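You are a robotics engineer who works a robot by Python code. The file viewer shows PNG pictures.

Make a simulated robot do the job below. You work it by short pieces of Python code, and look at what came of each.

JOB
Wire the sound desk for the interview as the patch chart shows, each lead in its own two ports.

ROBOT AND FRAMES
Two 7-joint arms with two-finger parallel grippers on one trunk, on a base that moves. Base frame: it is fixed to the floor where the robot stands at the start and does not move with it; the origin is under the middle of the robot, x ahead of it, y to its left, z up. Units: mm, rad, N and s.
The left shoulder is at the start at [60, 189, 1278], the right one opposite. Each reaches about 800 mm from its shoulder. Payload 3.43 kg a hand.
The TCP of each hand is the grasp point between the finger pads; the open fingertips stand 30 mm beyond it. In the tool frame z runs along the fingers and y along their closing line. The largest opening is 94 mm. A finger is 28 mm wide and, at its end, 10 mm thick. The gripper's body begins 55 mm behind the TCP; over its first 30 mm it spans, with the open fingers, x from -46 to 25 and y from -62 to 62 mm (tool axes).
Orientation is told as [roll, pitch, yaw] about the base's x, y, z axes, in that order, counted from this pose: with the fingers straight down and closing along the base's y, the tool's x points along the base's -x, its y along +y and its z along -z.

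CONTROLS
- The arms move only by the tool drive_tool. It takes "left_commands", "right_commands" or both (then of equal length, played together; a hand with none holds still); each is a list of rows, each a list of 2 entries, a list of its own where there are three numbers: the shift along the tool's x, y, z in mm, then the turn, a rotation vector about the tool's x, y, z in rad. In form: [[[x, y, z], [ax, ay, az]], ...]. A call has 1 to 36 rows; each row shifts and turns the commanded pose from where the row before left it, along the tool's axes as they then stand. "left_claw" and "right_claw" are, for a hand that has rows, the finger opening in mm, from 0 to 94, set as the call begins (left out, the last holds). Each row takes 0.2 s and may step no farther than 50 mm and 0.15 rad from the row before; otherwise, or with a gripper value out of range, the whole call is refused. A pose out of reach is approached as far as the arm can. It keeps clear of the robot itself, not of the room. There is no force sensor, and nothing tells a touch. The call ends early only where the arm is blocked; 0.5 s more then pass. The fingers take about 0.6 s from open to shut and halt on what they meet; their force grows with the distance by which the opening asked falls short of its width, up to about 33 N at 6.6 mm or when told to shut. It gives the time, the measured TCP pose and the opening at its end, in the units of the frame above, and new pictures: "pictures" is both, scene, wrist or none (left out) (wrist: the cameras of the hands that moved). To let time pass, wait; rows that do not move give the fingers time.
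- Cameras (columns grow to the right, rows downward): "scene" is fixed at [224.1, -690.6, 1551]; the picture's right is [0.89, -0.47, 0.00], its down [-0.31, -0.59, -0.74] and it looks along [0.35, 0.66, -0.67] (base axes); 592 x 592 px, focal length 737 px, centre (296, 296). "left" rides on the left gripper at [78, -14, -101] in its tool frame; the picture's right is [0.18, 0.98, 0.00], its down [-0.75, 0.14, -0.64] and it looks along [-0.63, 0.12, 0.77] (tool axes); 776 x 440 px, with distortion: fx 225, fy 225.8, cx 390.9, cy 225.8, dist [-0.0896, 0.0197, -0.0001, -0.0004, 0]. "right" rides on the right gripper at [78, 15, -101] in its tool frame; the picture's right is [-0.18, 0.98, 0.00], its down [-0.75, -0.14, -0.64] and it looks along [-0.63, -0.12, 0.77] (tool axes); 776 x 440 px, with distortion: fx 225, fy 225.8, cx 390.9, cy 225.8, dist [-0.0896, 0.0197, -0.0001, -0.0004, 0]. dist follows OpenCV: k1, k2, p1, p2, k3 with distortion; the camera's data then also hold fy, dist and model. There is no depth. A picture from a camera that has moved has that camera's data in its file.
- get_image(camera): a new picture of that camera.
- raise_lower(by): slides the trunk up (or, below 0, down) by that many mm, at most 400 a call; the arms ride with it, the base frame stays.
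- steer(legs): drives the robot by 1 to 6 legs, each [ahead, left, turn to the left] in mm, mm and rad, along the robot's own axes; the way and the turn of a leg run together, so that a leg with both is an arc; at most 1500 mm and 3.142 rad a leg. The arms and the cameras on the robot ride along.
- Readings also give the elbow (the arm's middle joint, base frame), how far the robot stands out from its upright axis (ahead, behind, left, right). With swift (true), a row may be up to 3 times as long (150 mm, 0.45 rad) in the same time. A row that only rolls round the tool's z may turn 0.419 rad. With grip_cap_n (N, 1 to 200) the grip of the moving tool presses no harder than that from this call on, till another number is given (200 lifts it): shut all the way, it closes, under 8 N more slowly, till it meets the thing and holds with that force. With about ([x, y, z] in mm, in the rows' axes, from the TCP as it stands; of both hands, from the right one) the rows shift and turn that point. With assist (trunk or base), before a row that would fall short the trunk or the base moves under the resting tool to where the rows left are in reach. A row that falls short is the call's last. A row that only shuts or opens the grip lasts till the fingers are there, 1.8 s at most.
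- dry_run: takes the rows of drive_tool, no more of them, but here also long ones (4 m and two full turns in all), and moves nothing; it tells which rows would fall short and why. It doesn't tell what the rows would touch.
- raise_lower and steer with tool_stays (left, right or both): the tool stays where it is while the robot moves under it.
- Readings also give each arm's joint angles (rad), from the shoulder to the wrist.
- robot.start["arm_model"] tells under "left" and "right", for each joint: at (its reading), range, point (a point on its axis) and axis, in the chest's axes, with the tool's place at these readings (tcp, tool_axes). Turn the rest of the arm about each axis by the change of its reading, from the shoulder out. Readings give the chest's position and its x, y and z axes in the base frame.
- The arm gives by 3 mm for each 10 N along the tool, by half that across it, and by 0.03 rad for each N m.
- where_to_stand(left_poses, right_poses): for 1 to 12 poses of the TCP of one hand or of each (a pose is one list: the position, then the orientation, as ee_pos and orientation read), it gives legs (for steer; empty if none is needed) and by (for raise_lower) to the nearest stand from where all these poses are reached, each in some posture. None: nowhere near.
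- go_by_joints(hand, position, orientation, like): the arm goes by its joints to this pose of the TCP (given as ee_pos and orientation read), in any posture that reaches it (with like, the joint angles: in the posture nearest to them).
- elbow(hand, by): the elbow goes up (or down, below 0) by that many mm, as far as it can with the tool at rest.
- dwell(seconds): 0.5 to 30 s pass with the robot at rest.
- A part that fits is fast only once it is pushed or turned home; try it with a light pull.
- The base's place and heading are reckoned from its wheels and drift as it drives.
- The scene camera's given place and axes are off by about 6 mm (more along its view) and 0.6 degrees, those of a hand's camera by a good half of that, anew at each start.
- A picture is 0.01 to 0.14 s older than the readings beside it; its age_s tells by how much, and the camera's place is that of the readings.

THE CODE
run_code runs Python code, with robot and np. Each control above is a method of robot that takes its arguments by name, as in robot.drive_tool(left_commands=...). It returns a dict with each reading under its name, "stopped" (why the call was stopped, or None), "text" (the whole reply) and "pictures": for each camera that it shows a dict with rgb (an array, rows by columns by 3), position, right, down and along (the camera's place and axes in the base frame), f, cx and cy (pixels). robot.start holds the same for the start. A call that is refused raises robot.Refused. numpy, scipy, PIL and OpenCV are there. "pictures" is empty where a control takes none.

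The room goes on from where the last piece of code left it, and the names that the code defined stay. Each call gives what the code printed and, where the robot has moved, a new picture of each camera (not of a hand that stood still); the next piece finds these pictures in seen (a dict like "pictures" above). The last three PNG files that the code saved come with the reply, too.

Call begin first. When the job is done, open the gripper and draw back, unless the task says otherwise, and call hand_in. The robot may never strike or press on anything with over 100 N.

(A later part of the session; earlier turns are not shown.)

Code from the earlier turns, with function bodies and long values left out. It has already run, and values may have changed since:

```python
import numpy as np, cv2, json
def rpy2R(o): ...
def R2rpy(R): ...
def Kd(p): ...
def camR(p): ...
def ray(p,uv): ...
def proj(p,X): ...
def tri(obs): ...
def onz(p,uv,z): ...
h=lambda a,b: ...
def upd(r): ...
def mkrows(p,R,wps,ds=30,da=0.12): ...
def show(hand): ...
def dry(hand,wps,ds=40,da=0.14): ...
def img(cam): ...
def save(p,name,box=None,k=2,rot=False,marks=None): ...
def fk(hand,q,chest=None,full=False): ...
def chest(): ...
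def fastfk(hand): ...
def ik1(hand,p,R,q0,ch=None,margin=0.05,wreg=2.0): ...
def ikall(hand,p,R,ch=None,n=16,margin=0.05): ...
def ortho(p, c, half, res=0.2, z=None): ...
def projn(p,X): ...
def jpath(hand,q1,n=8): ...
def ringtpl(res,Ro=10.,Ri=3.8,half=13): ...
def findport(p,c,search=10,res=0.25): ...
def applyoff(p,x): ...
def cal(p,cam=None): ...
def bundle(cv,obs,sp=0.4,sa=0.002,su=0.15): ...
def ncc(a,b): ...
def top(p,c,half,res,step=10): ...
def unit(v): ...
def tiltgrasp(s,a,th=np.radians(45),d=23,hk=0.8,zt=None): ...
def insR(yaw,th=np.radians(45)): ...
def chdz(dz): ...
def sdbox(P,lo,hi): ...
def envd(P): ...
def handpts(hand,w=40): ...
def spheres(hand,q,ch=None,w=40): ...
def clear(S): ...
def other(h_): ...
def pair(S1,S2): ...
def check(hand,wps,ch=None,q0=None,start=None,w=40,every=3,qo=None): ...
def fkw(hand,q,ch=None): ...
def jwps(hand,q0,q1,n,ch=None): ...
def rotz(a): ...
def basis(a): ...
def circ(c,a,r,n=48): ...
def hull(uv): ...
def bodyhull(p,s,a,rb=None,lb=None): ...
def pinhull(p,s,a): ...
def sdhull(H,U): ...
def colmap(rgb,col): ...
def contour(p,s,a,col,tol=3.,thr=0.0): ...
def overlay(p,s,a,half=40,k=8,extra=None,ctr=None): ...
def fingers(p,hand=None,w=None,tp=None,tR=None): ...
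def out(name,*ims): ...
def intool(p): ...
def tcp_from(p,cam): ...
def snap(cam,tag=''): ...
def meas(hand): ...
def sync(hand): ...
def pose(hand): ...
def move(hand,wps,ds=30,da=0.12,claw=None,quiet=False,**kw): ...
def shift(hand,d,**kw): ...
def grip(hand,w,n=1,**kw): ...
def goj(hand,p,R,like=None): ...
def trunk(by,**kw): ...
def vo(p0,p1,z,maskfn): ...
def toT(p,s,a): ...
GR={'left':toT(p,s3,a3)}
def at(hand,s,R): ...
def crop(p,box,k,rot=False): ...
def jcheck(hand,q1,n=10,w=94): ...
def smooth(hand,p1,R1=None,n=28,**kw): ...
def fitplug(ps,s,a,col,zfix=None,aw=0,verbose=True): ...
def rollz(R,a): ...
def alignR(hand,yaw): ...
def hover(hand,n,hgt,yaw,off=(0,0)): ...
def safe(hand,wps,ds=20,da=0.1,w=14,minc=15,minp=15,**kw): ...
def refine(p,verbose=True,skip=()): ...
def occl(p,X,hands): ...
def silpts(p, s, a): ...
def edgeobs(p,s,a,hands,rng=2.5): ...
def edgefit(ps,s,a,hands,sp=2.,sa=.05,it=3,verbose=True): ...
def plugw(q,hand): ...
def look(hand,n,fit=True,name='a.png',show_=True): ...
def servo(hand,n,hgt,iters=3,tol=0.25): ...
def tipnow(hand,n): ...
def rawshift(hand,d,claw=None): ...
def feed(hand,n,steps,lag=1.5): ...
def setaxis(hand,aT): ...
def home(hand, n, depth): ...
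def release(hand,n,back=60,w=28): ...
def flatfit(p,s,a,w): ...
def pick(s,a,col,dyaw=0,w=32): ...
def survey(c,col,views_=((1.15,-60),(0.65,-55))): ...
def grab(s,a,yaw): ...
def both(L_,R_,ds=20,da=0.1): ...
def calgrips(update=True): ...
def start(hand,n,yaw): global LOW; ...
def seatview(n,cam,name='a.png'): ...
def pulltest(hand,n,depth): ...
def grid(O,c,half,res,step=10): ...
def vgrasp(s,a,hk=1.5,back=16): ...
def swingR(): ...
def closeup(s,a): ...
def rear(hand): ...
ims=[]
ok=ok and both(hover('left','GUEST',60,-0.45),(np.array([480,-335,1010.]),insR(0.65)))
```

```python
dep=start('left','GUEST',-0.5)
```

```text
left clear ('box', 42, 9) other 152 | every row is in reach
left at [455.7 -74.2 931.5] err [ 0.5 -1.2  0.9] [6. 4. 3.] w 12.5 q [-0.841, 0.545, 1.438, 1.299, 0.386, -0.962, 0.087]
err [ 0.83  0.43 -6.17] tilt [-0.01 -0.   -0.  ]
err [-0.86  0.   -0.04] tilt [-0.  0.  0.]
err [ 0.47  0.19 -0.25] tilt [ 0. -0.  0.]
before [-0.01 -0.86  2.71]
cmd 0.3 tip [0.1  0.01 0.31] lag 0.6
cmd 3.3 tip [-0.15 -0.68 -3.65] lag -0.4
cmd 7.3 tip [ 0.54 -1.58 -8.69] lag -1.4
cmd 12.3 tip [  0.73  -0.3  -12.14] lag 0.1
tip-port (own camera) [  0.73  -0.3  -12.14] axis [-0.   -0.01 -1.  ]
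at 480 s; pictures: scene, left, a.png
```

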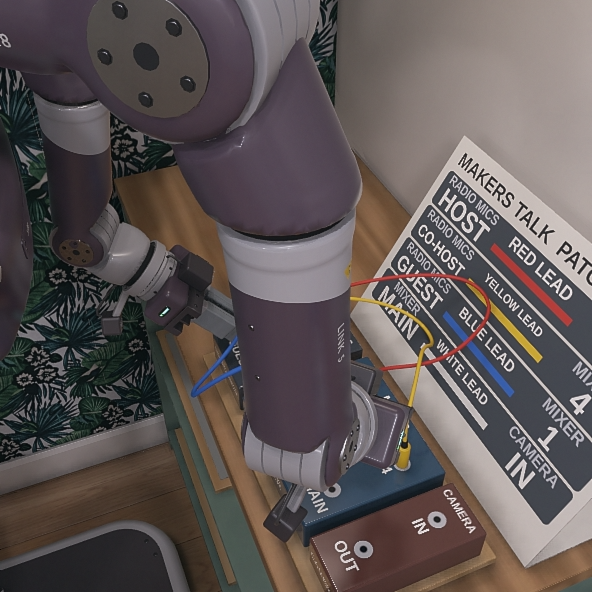

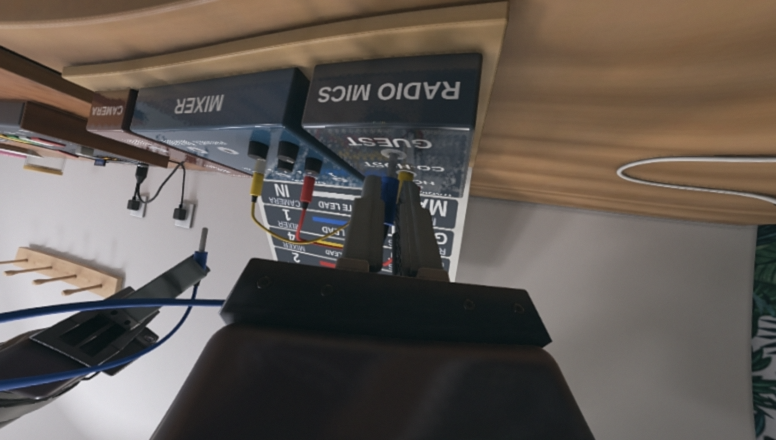

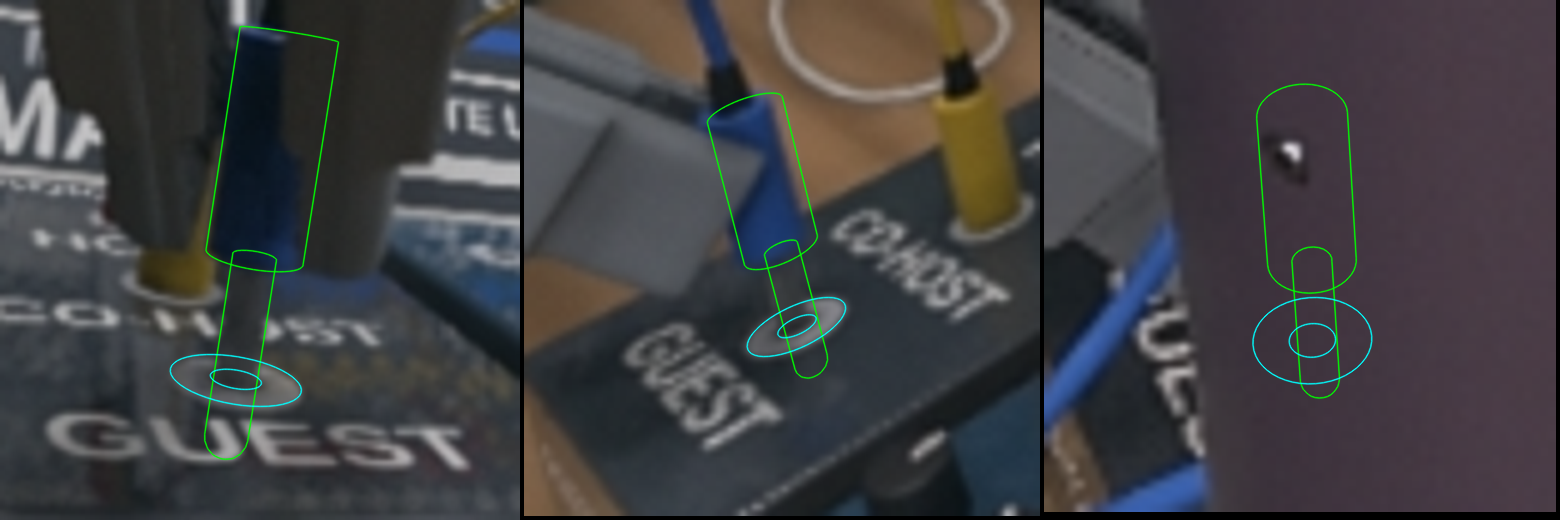

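```python
dep,t=home('left','GUEST',dep)
out('a.png',seatview('GUEST','left'),seatview('GUEST','right'))
```

```text
cmd 16.3 tip [ -0.07   0.15 -13.71] lag 2.6
cmd 20.3 tip [  1.01  -0.49 -17.53] lag 2.8
cmd 24.3 tip [  0.18  -0.78 -20.2 ] lag 4.1
cmd 28.3 tip [  0.47  -1.65 -23.72] lag 4.6
cmd 30.3 tip [  0.28  -0.06 -26.28] lag 4.0
cmd 32.3 tip [  1.22  -1.83 -27.66] lag 4.6
cmd 34.3 tip [  1.68  -1.64 -29.12] lag 5.2
cmd 36.0 tip [  3.01  -2.22 -31.08] lag 4.9
at 484 s; pictures: scene, left, a.png
```

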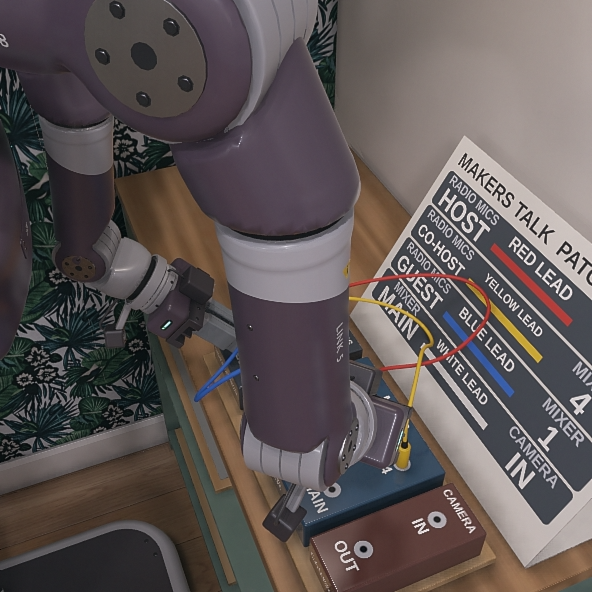

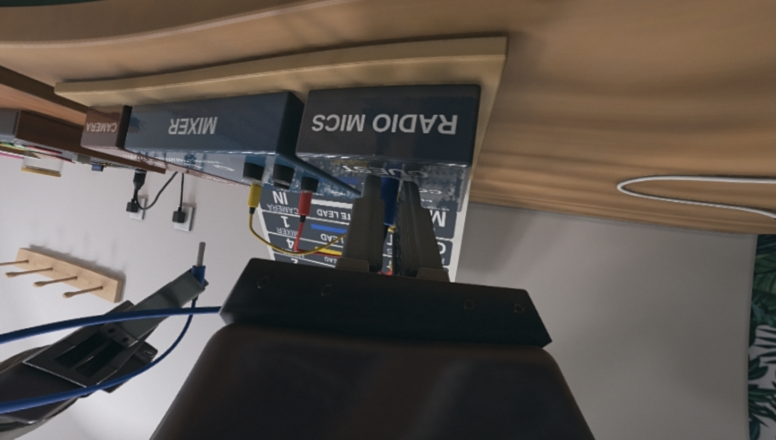

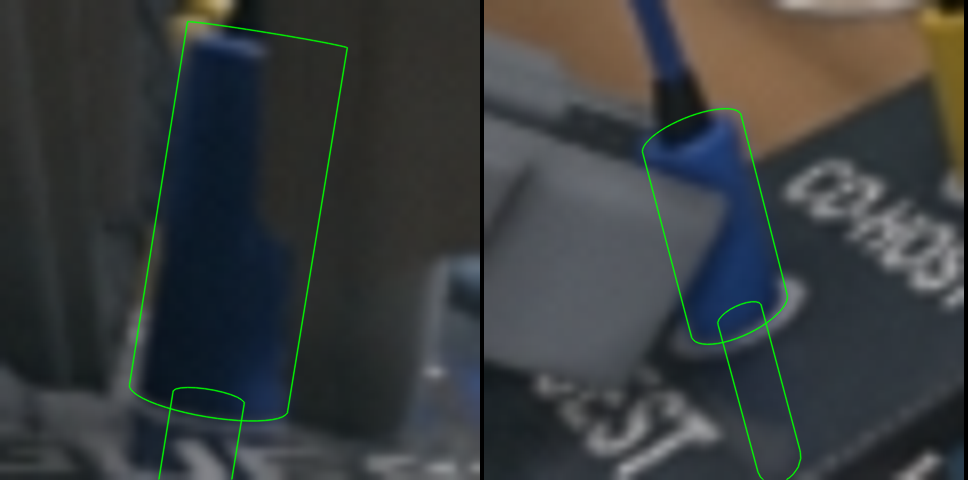

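```python
rawshift('left',[0,0,-1]);dep+=1
pulltest('left','GUEST',dep);release('left','GUEST',back=70,w=26)
safe('left',([440,10,1000],insR(-0.75)),w=30,ds=15)
save(snap('left'),'b.png',(100,0,600,280),2.6,rot=True)
```

```text
unloaded [  1.27  -0.53 -29.12] pulled [ -0.1   -0.66 -29.82] pressed [  0.96  -2.34 -29.6 ] rest [  1.04  -0.56 -29.55]
left width 26.6 None
!! time_s: 489.6
left_ee_pos: [432.6, -60.2, 916.4]
left_orientation: [-0.022, -0.84, -0.481]
left_width: 26.6
left_joint angles: [-0.892, 1.072, 0.768, 1.796, 0.365, -1.292, 0.248]
left_elbow: [354.1, -66.1, 1307.8]
left hand out of reach, approached as far as the arm can: row 4 (row 4: the arm would meet the robot's body; short by 12.0 mm and 0.0 rad)
right_ee_pos: [480.0, -337.7, 1009.3]
right_orientation: [0.001, -0.786, 0.647]
right_width: 12.8
right_joint angles: [0.726, 0.614, 0.817, 1.672, -1.51, -0.782, 0.054]
right_elbow: [335.4, -390.3, 1424.9]
left joints allow a turn about the tool's z of: [3.142, -1.571]
trunk travel left (down, up): [-875.0, 115.0]
robot x, y, heading: [119.3, -13.3, -0.097]
stands out: [424.0, 253.0, 279.0, 450.0]
chest position: [120.9, -13.1, 1306.9]
chest axes: [[0.9954, -0.096, -0.001], [0.096, 0.9954, 0.0015], [0.0008, -0.0016, 1.0]]
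OFF by [ 22.39 -13.19 -23.62] [-0.  0. -0.] time_s: 489.6
left_ee_pos: [432.6, -60.2, 916.4]
left_orientation: [-0.022, -0.84, -0.481]
left_width: 26.6
left_joint angles: [-0.892, 1.072, 0.768, 1.796, 0.365, -1.292, 0.248]
left_elbow: [354.1, -
left at [432.6 -60.5 916.4] err [ 22.4 -13.2 -23.6] [-1.  1. -1.] w 26.6 q [-0.892, 1.072, 0.768, 1.796, 0.365, -1.292, 0.248]
left no ports
right ['1', '3', 'IN', 'PH'] [ 0.1  0.2 -2.2  0.7  0.2  1.5] rms 0.04
left clear ('box', 42, 9) other 145 | left hand would fall short: row 2, 3 (row 2: the arm would meet the robot's body; short by 21.0 mm and 0.052 rad; another posture of the arm reaches the last pose; with assist the robot looks for a place from which the rows are in reach)
NOT MOVED
at 490 s; pictures: scene, left, p.png, a.png, b.png
```

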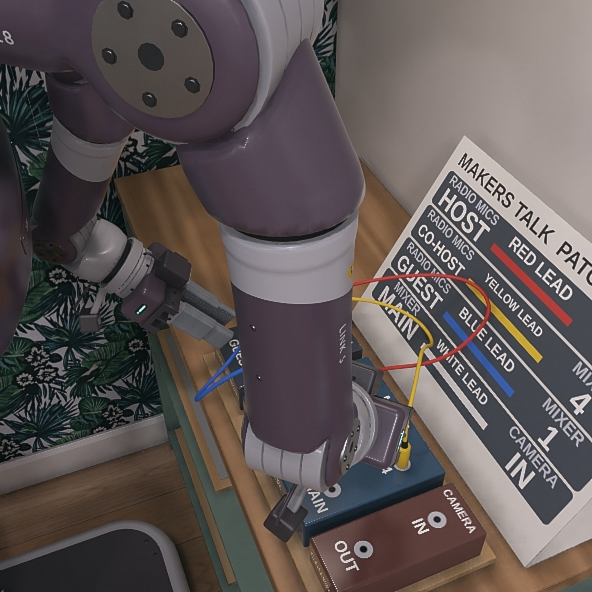

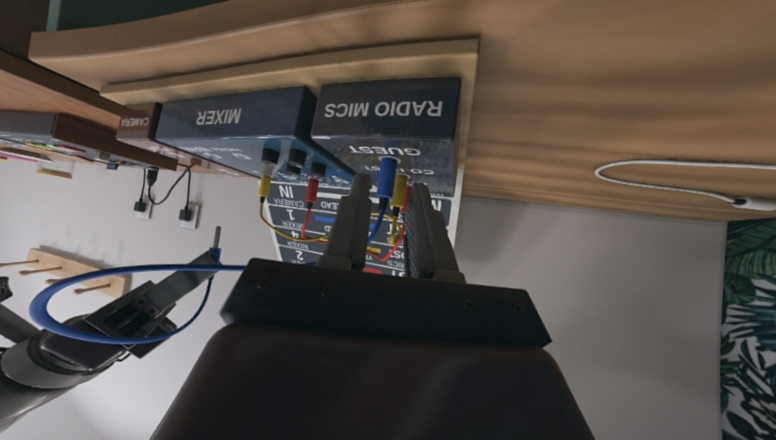

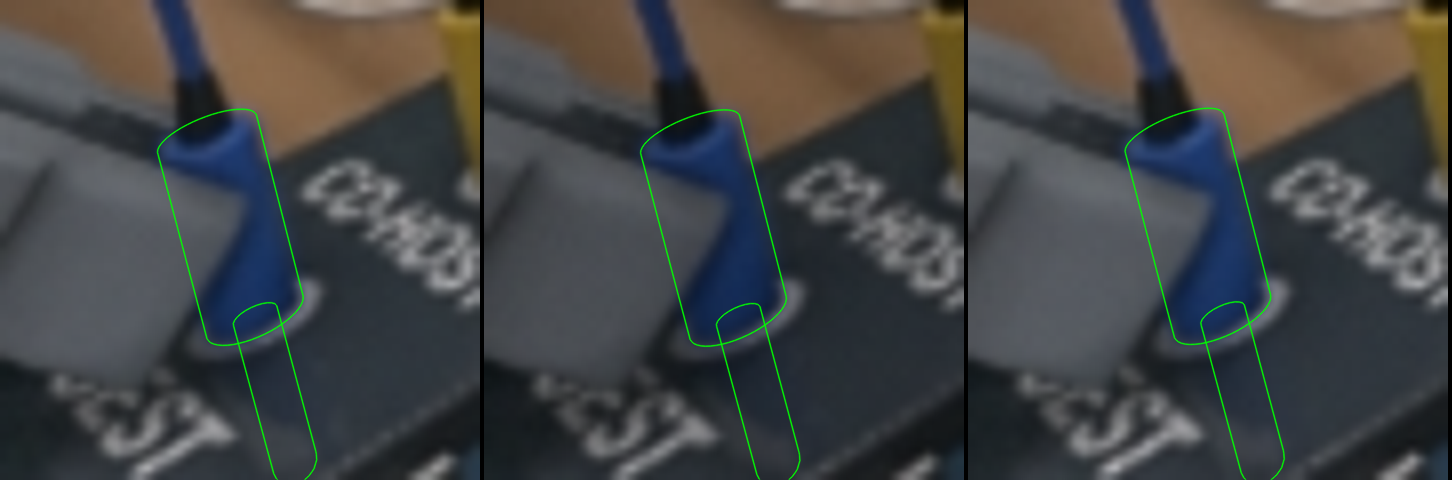

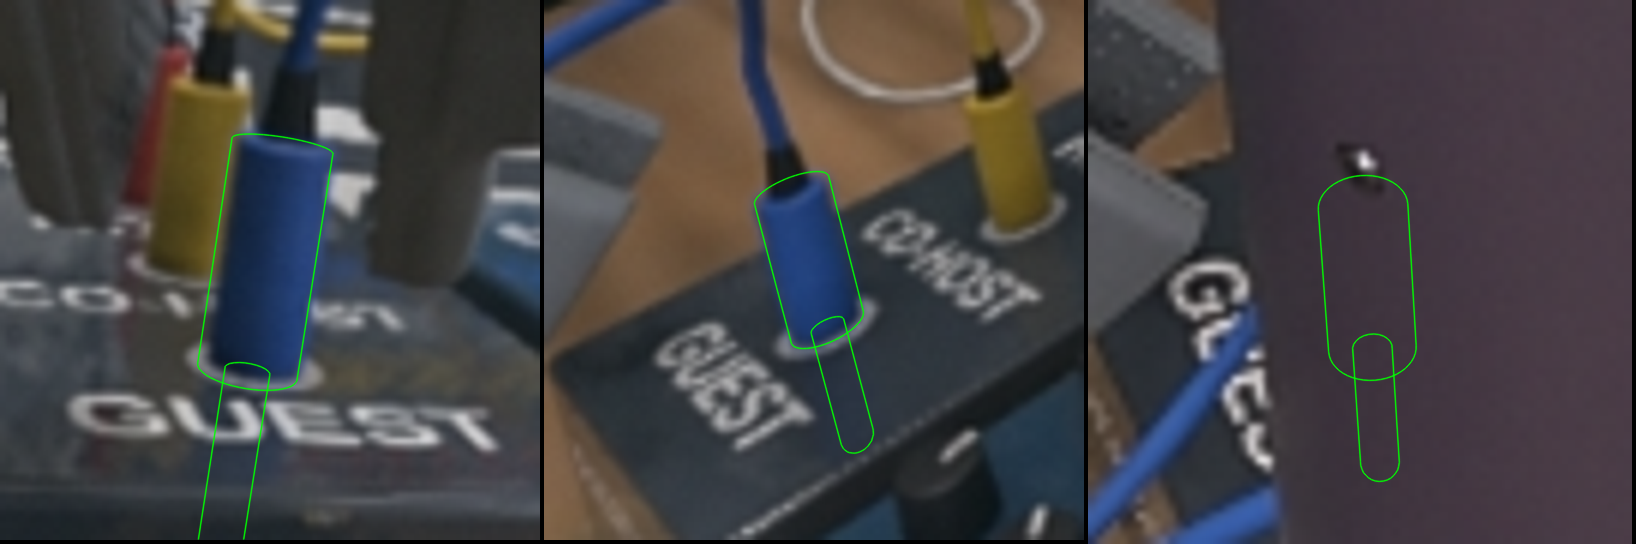

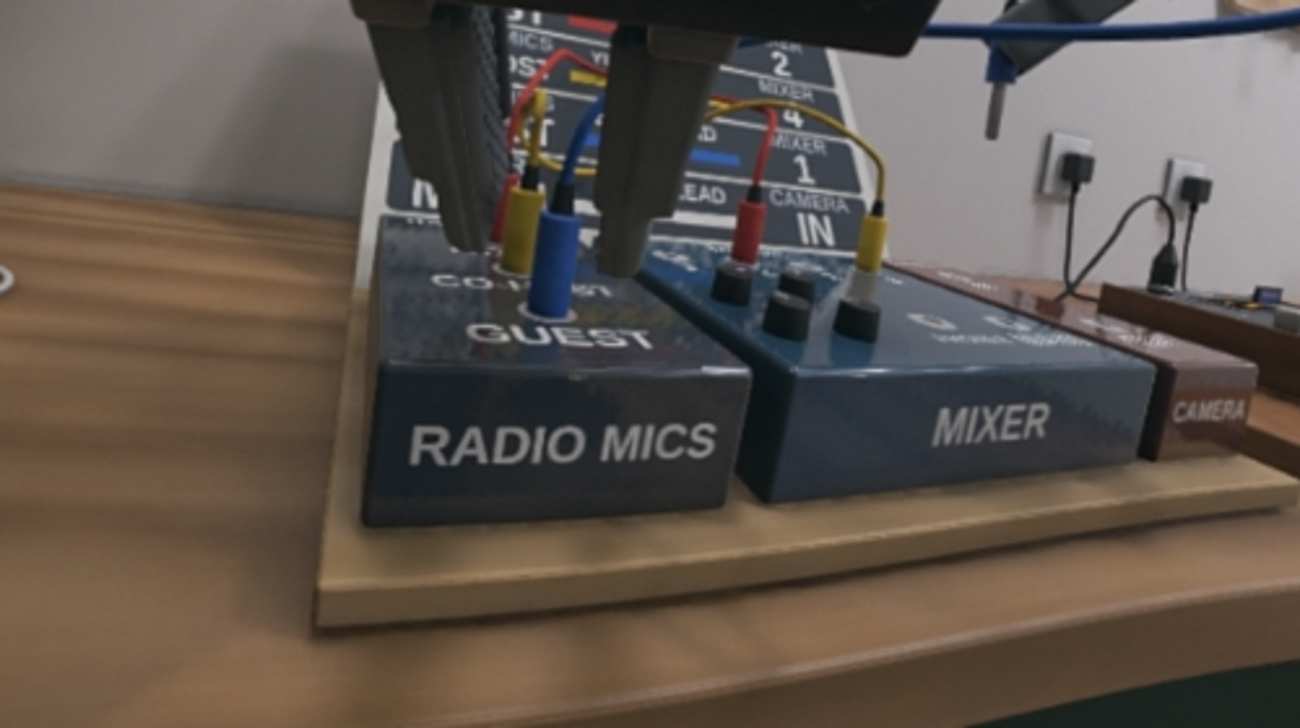

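```python
ok=safe('left',[([445,-25,918],insR(-0.7)),([470,20,940],insR(-0.9)),([480,10,1000],insR(-0.9))],w=30,ds=12)
save(snap('left'),'b.png',(100,0,600,280),2.6,rot=True)
```

```text
left clear ('box', 28, 9) other 158 | every row is in reach
left at [480.   10.2 999.3] err [-0.   0.2 -0.7] [-0. -0. -0.] w 26.6 q [-0.138, 0.742, 0.714, 2.079, -0.506, -1.115, -0.267]
at 493 s; pictures: scene, left, b.png
```

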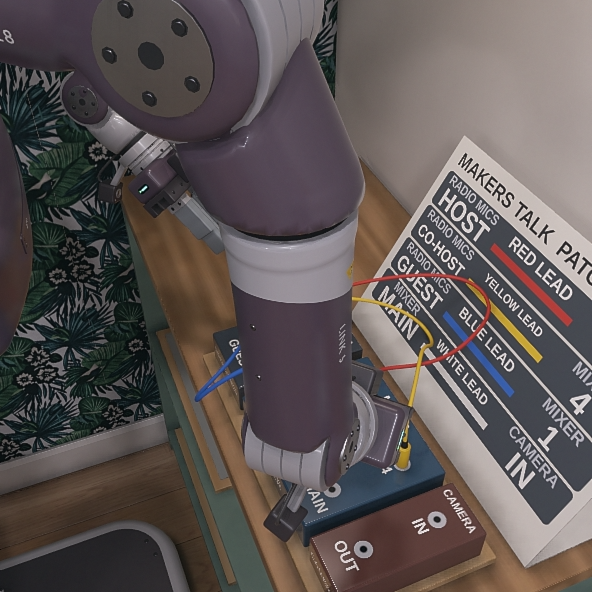

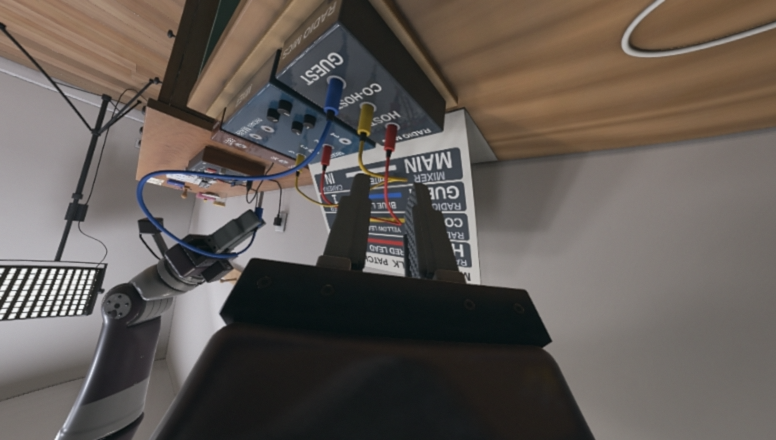

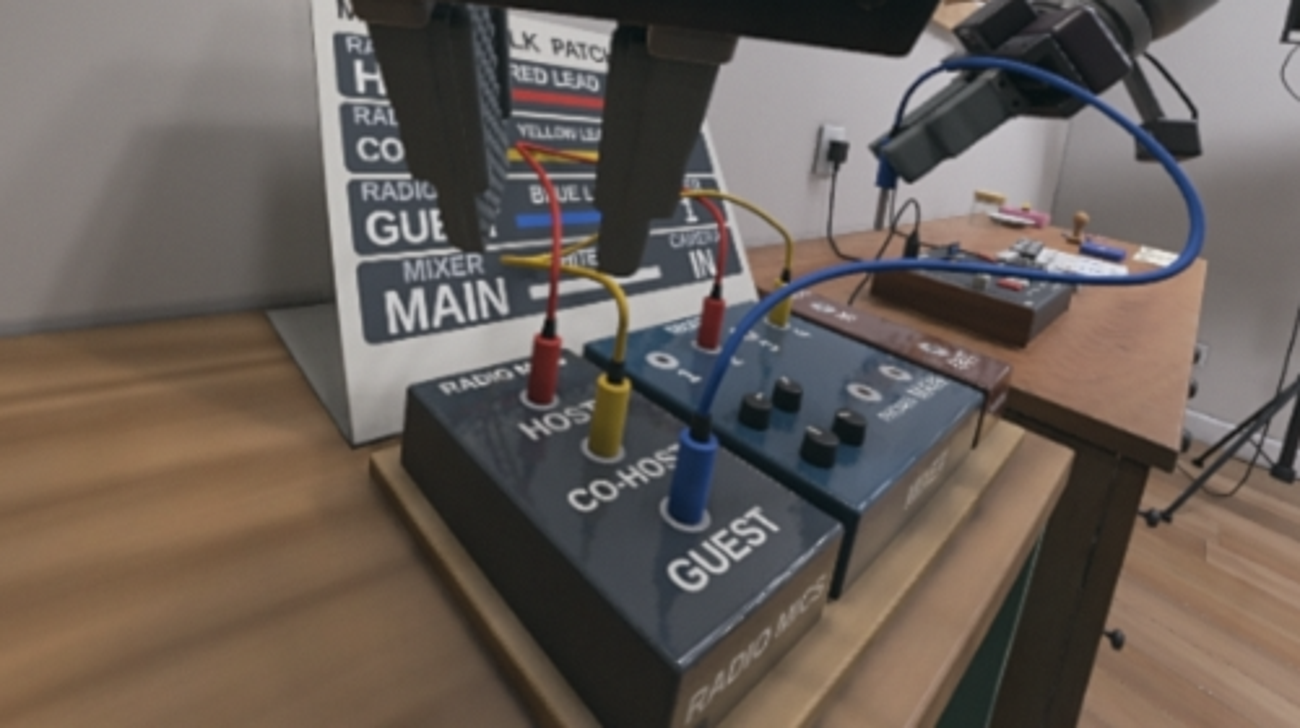

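```python
ims=[]
ok=safe('right',[hover('right','1',85,0.45,(-40,-70))],ds=15);ims.append(crop(snap('left'),(60,30,460,290),1.9,True))
ok=ok and safe('right',[hover('right','1',60,0.3,(-10,0))],ds=15);ims.append(crop(snap('left'),(60,30,460,290),1.9,True))
out('a.png',*ims)
```

```text
right clear ('knob', 109, 9) other 217 | every row is in reach
right at [ 503.9 -267.1 1012.1] err [ 1.6 -1.3  0.6] [ 0.  1. -3.] w 12.8 q [0.443, 0.461, 1.014, 1.749, -0.923, -0.834, -0.089]
right clear ('knob', 84, 9) other 140 | every row is in reach
right at [ 530.6 -194.7  987.2] err [-0.6 -1.7  0.7] [ 5. -1.  3.] w 12.8 q [0.052, 0.503, 1.107, 1.665, -0.407, -0.911, -0.065]
at 496 s; pictures: scene, right, a.png
```

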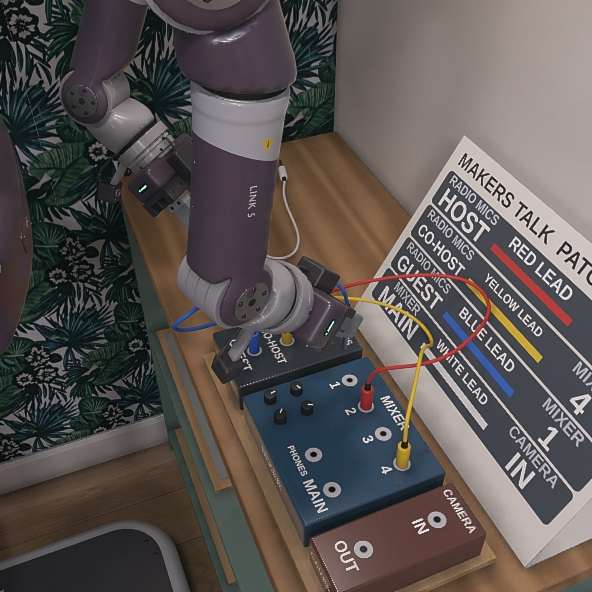

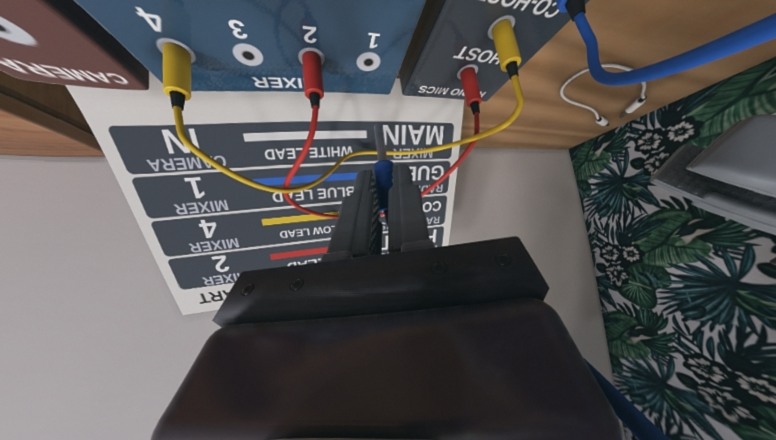

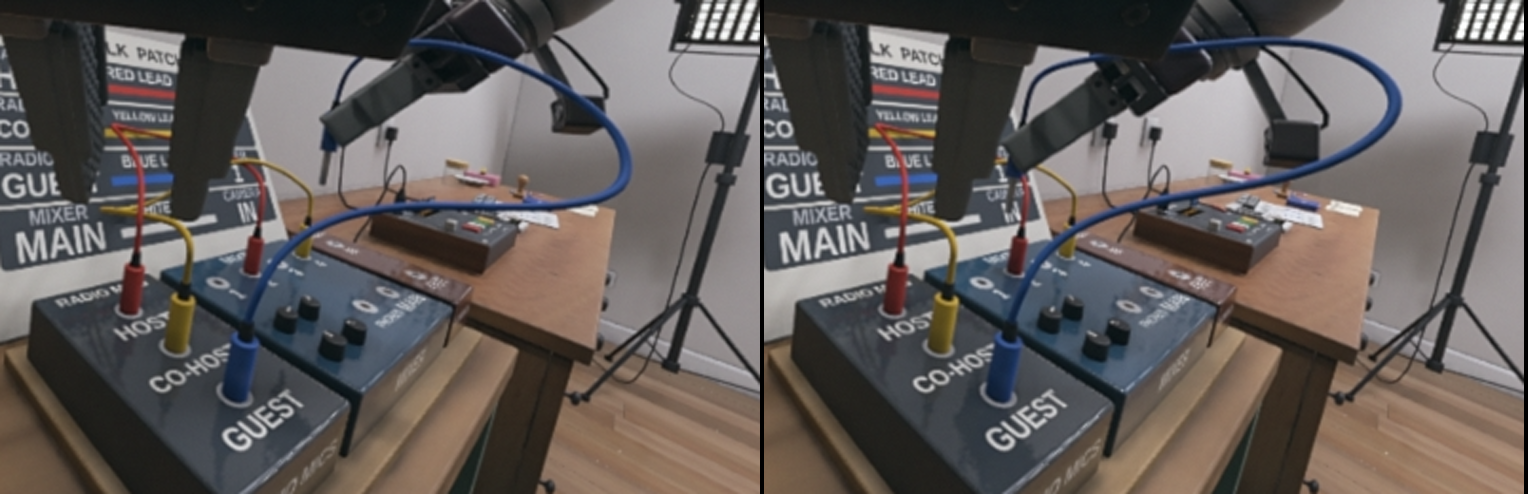

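```python
dep=start('right','1',0.28)
```

```text
right clear ('knob', 43, 9) other 129 | every row is in reach
right at [ 542.6 -192.8  934.7] err [ 1.6 -0.2  0.2] [ 5. -4.  2.] w 12.8 q [0.03, 0.721, 1.112, 1.468, -0.361, -0.939, -0.07]
err [ 0.62  0.32 -5.65] tilt [-0.  0.  0.]
err [-0.34  0.7  -0.77] tilt [ 0. -0.  0.]
err [ 0.8  -0.02  0.1 ] tilt [ 0. -0.  0.]
before [ 1.57 -0.48  1.54]
again [ 0.03 -0.59  1.55]
cmd 1.5 tip [-1.    0.05 -1.03] lag 0.4
cmd 4.5 tip [-0.29  0.23 -2.9 ] lag 1.6
cmd 8.5 tip [ 0.45  0.03 -6.94] lag 1.5
cmd 13.5 tip [  0.39   0.01 -10.83] lag 2.6
tip-port (own camera) [  0.38   0.01 -10.84] axis [ 0.02 -0.   -1.  ]
at 503 s; pictures: scene, right, a.png
```

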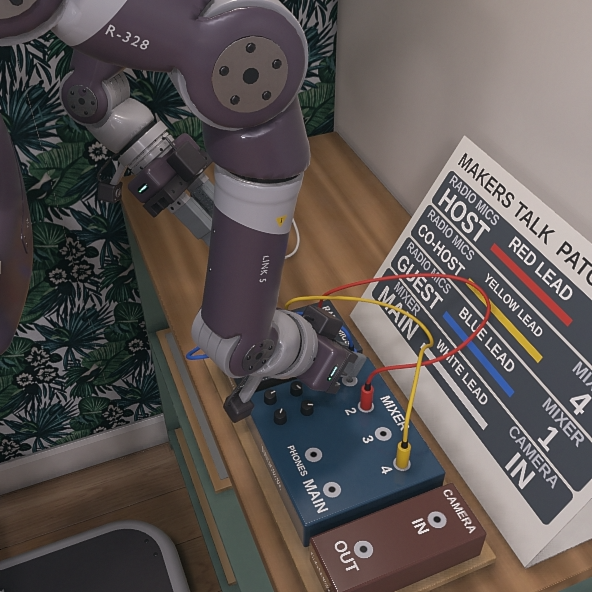

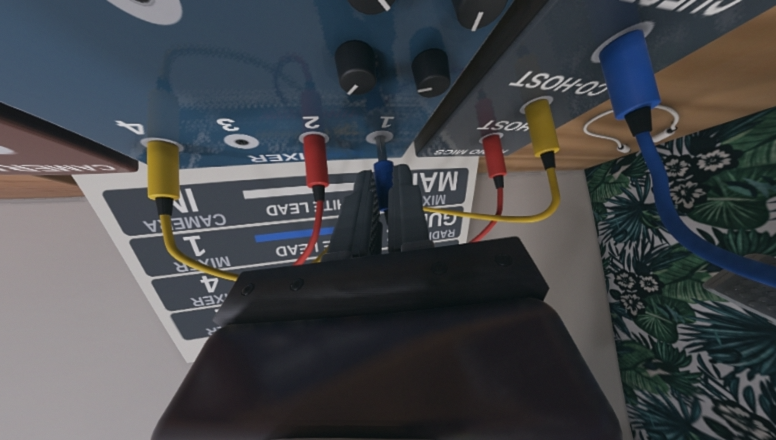

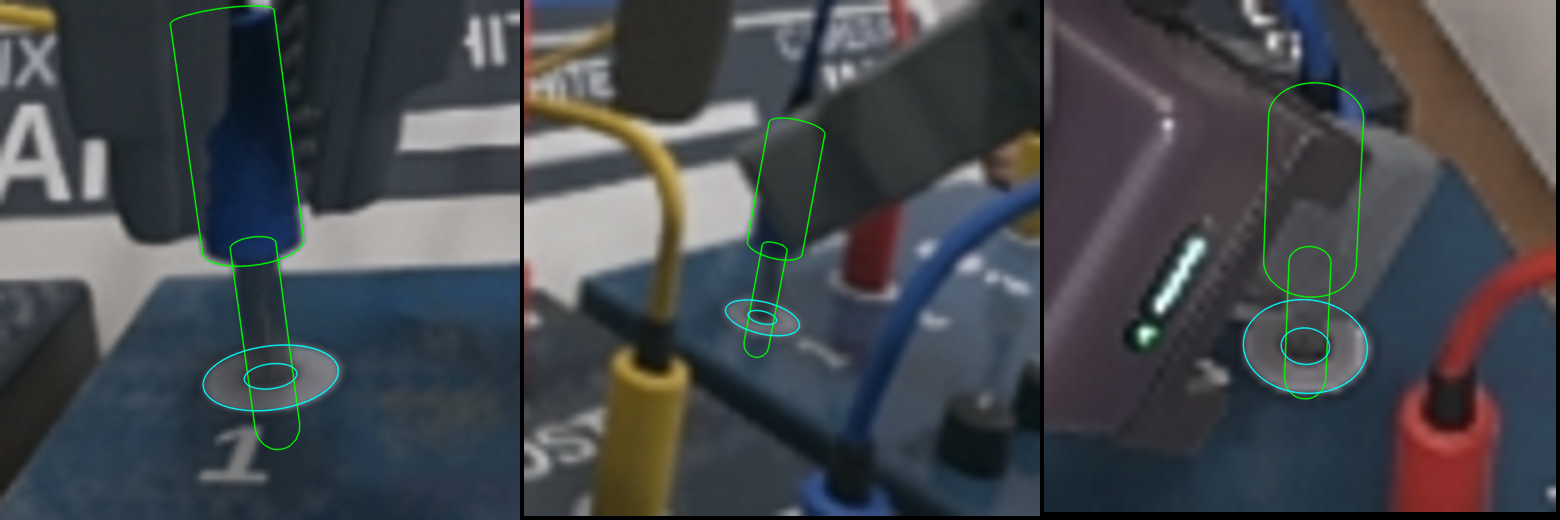

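```python
rawshift('right',[0.9,0.2,0])
dep,t=home('right','1',dep)
out('a.png',seatview('1','right'),seatview('1','left'))
```

```text
cmd 17.5 tip [  0.86  -0.2  -15.73] lag 1.7
cmd 21.5 tip [  0.31   0.07 -18.13] lag 3.3
cmd 25.5 tip [  0.66  -0.05 -20.25] lag 5.2
cmd 29.5 tip [  0.68  -0.09 -24.69] lag 4.8
cmd 31.5 tip [  1.18  -0.28 -27.09] lag 4.4
cmd 33.5 tip [  0.15   0.2  -28.55] lag 4.9
cmd 35.5 tip [  0.35   0.07 -30.44] lag 5.0
cmd 36.0 tip [  0.32   0.1  -30.42] lag 5.6
at 507 s; pictures: scene, right, a.png
```

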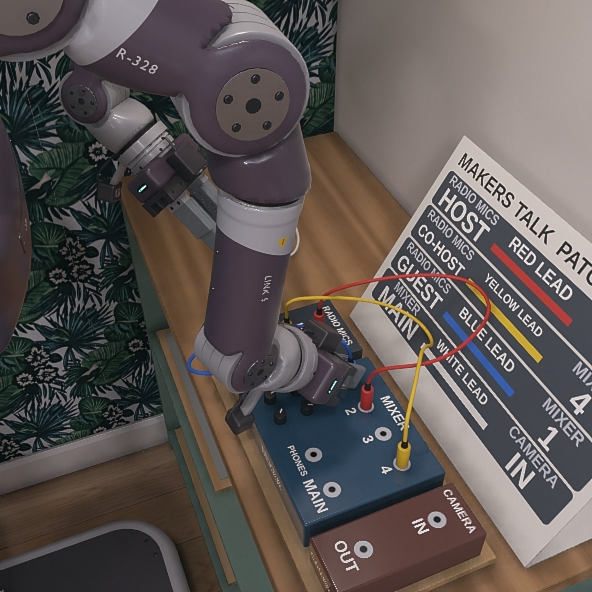

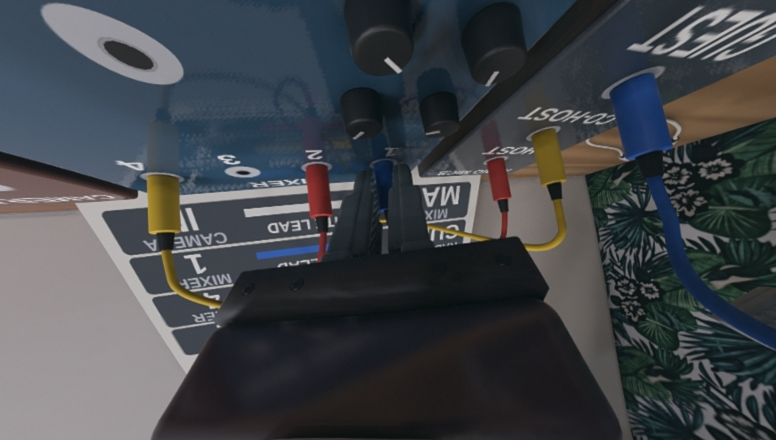

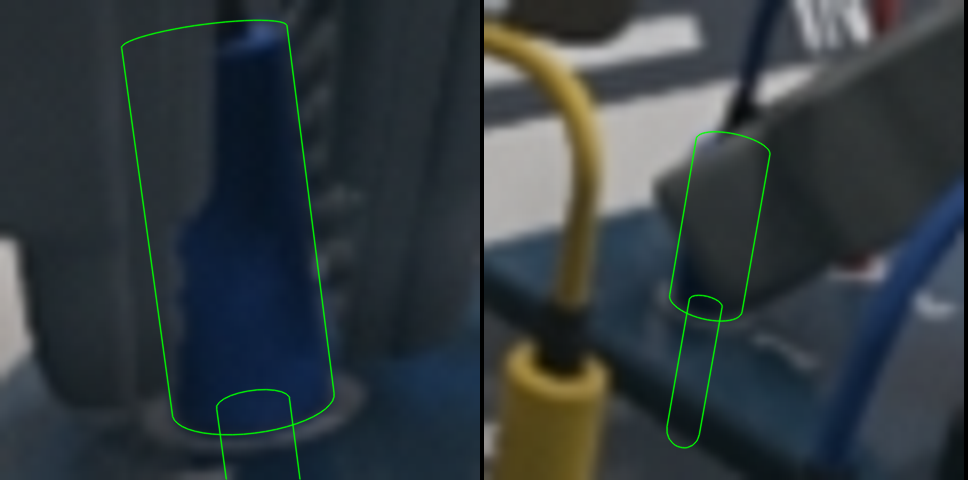

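```python
import inspect
pulltest('right','1',dep)
```

```text
unloaded [ -0.23   0.3  -30.18] pulled [  0.59  -0.14 -29.94] pressed [  0.18   0.19 -29.5 ] rest [  1.37  -0.42 -30.09]
at 510 s; pictures: scene, p.png
```

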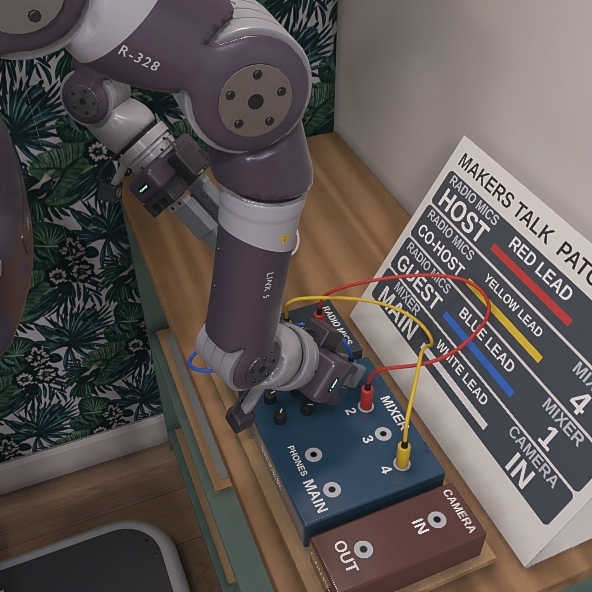

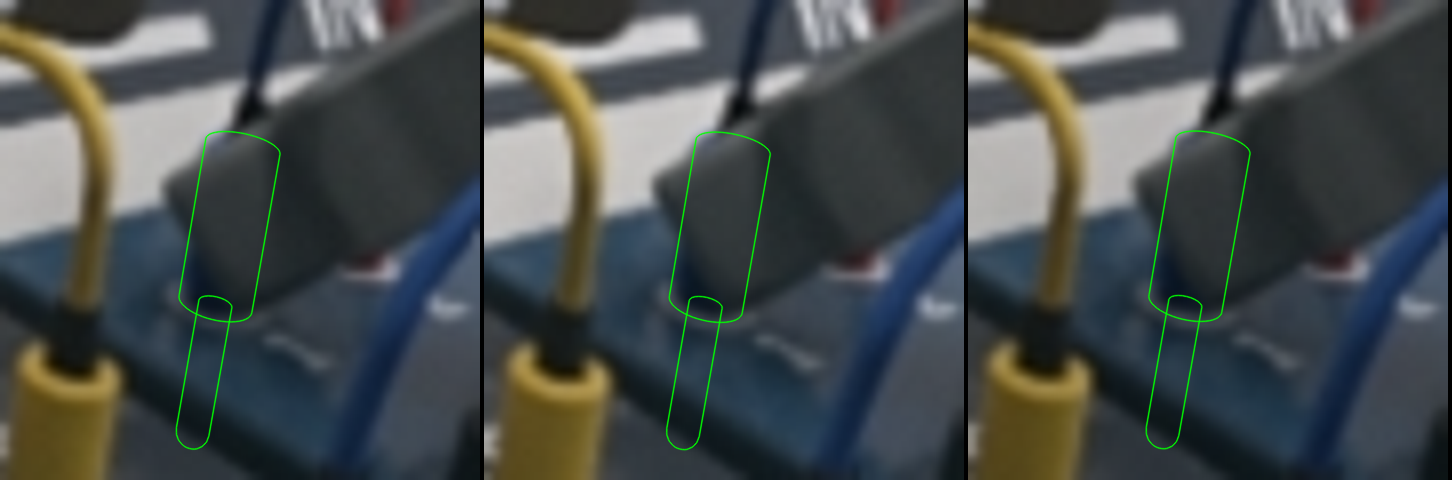

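```python
P,R=pose('right')
print(P,R2rpy(R))
print(robot.dry_run(right_commands=[[[0,0,-15],[0,0,0]]]*4)['text'][:500])
release('right','1',back=45,w=24)
```

```text
[ 541.17 -190.95  896.35] [ 0.   -0.79  0.28]
every row is in reach
right width 23.7 None
right at [ 509.8 -201.5  929.5] err [ 0.1 -0.9  0.1] [ 0.  1. -1.] w 23.7 q [0.082, 0.717, 1.171, 1.503, -0.382, -1.019, -0.127]
right ['3', 'IN', 'PH'] [-0.  -0.1 -1.  -0.6  0.6 -1.4] rms 0.03
left ['PH'] [-0.   0.1  0.  -0.2  0.  -0.1] rms 0.0
at 512 s; pictures: scene, right, a.png
```

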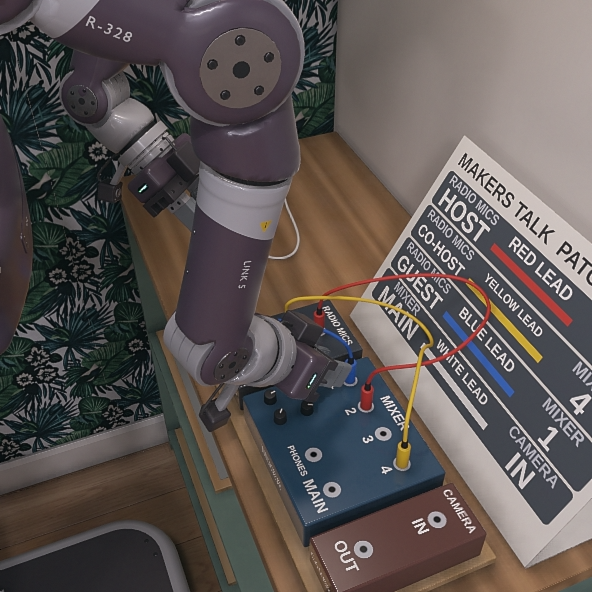

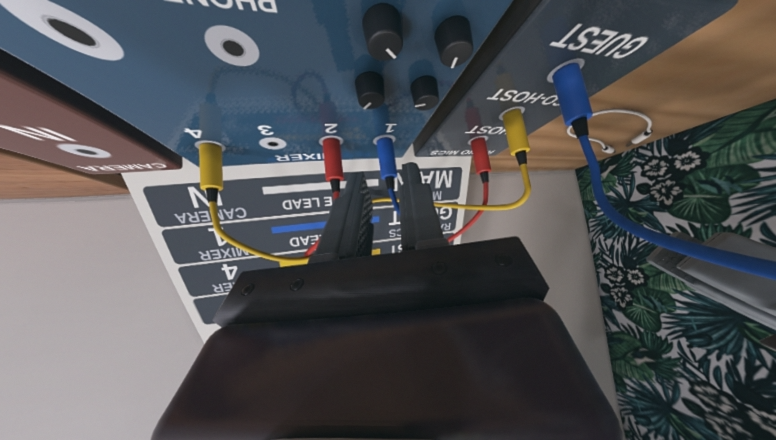

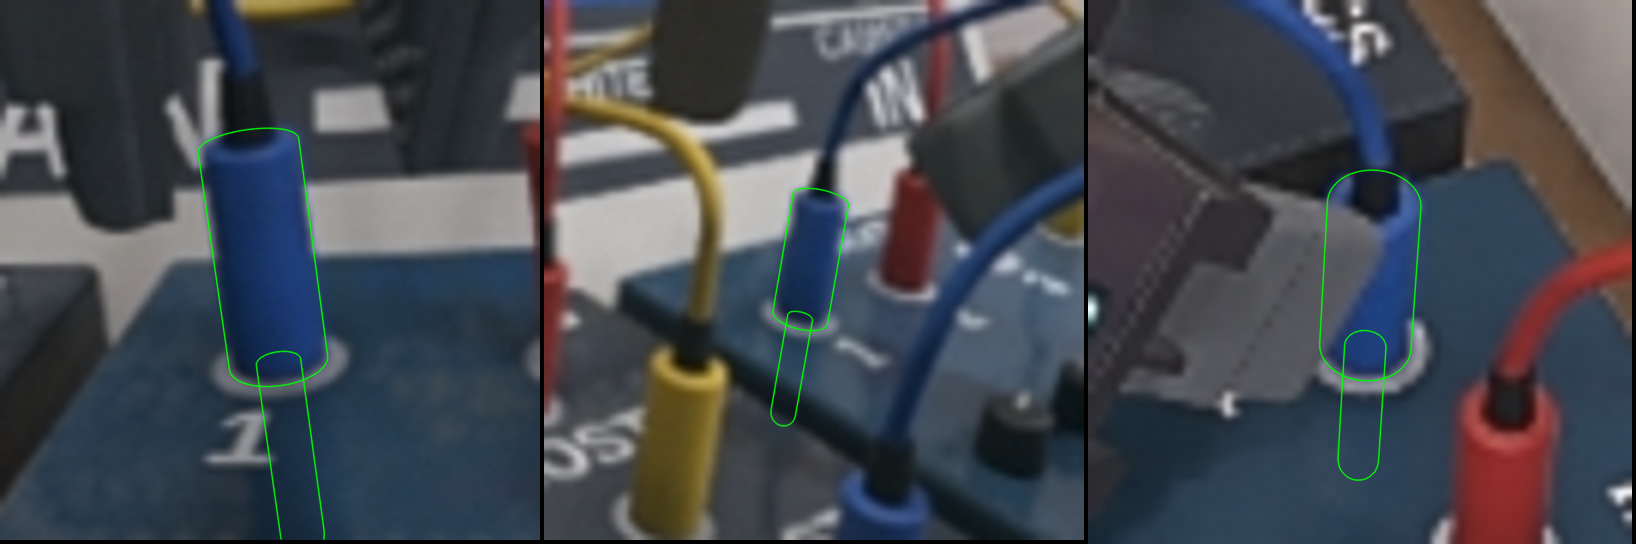

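```python
q=snap('left');from PIL import Image
Image.fromarray(q['rgb'][::-1,::-1]).resize((1552,880),Image.LANCZOS).save('a.png')
```

```text
at 512 s; pictures: a.png
```

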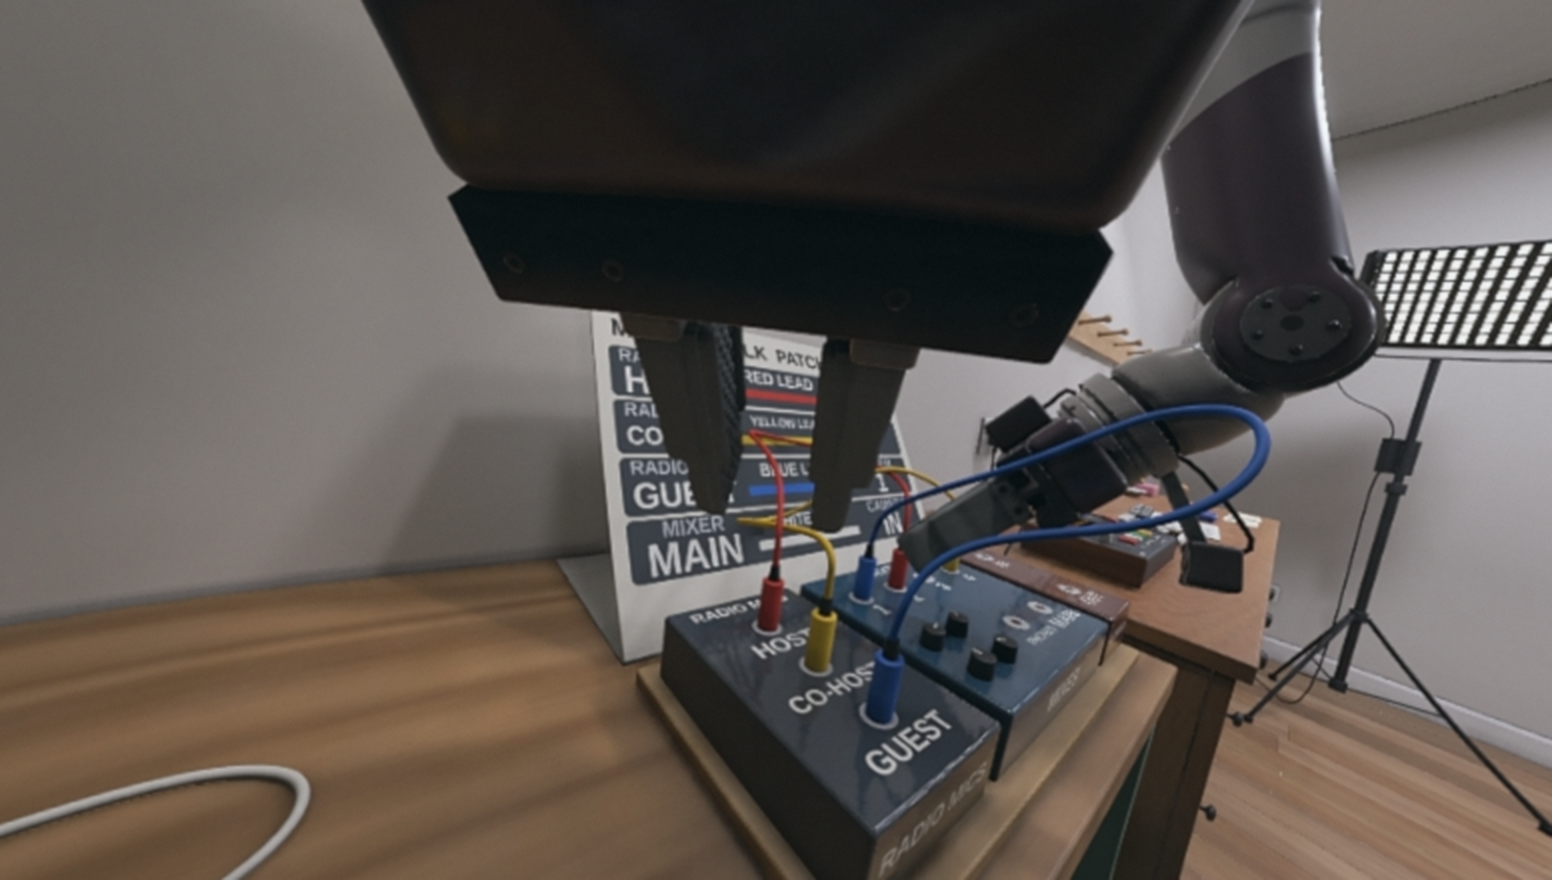

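```python
safe('right',[([492,-235,950],insR(0.28)),([478,-300,985],insR(0.15)),([470,-380,1080],insR(-0.1))],ds=15,w=24)
q=snap('left')
Image.fromarray(q['rgb'][::-1,::-1]).resize((1552,880),Image.LANCZOS).save('a.png')
```

```text
right clear ('knob', 31, 9) other 146 | every row is in reach
right at [ 470.2 -382.1 1080.4] err [ 0.2 -2.1  0.4] [2. 2. 4.] w 23.7 q [0.688, 0.206, 0.948, 1.972, -0.7, -0.773, 0.017]
at 516 s; pictures: scene, right, a.png
```

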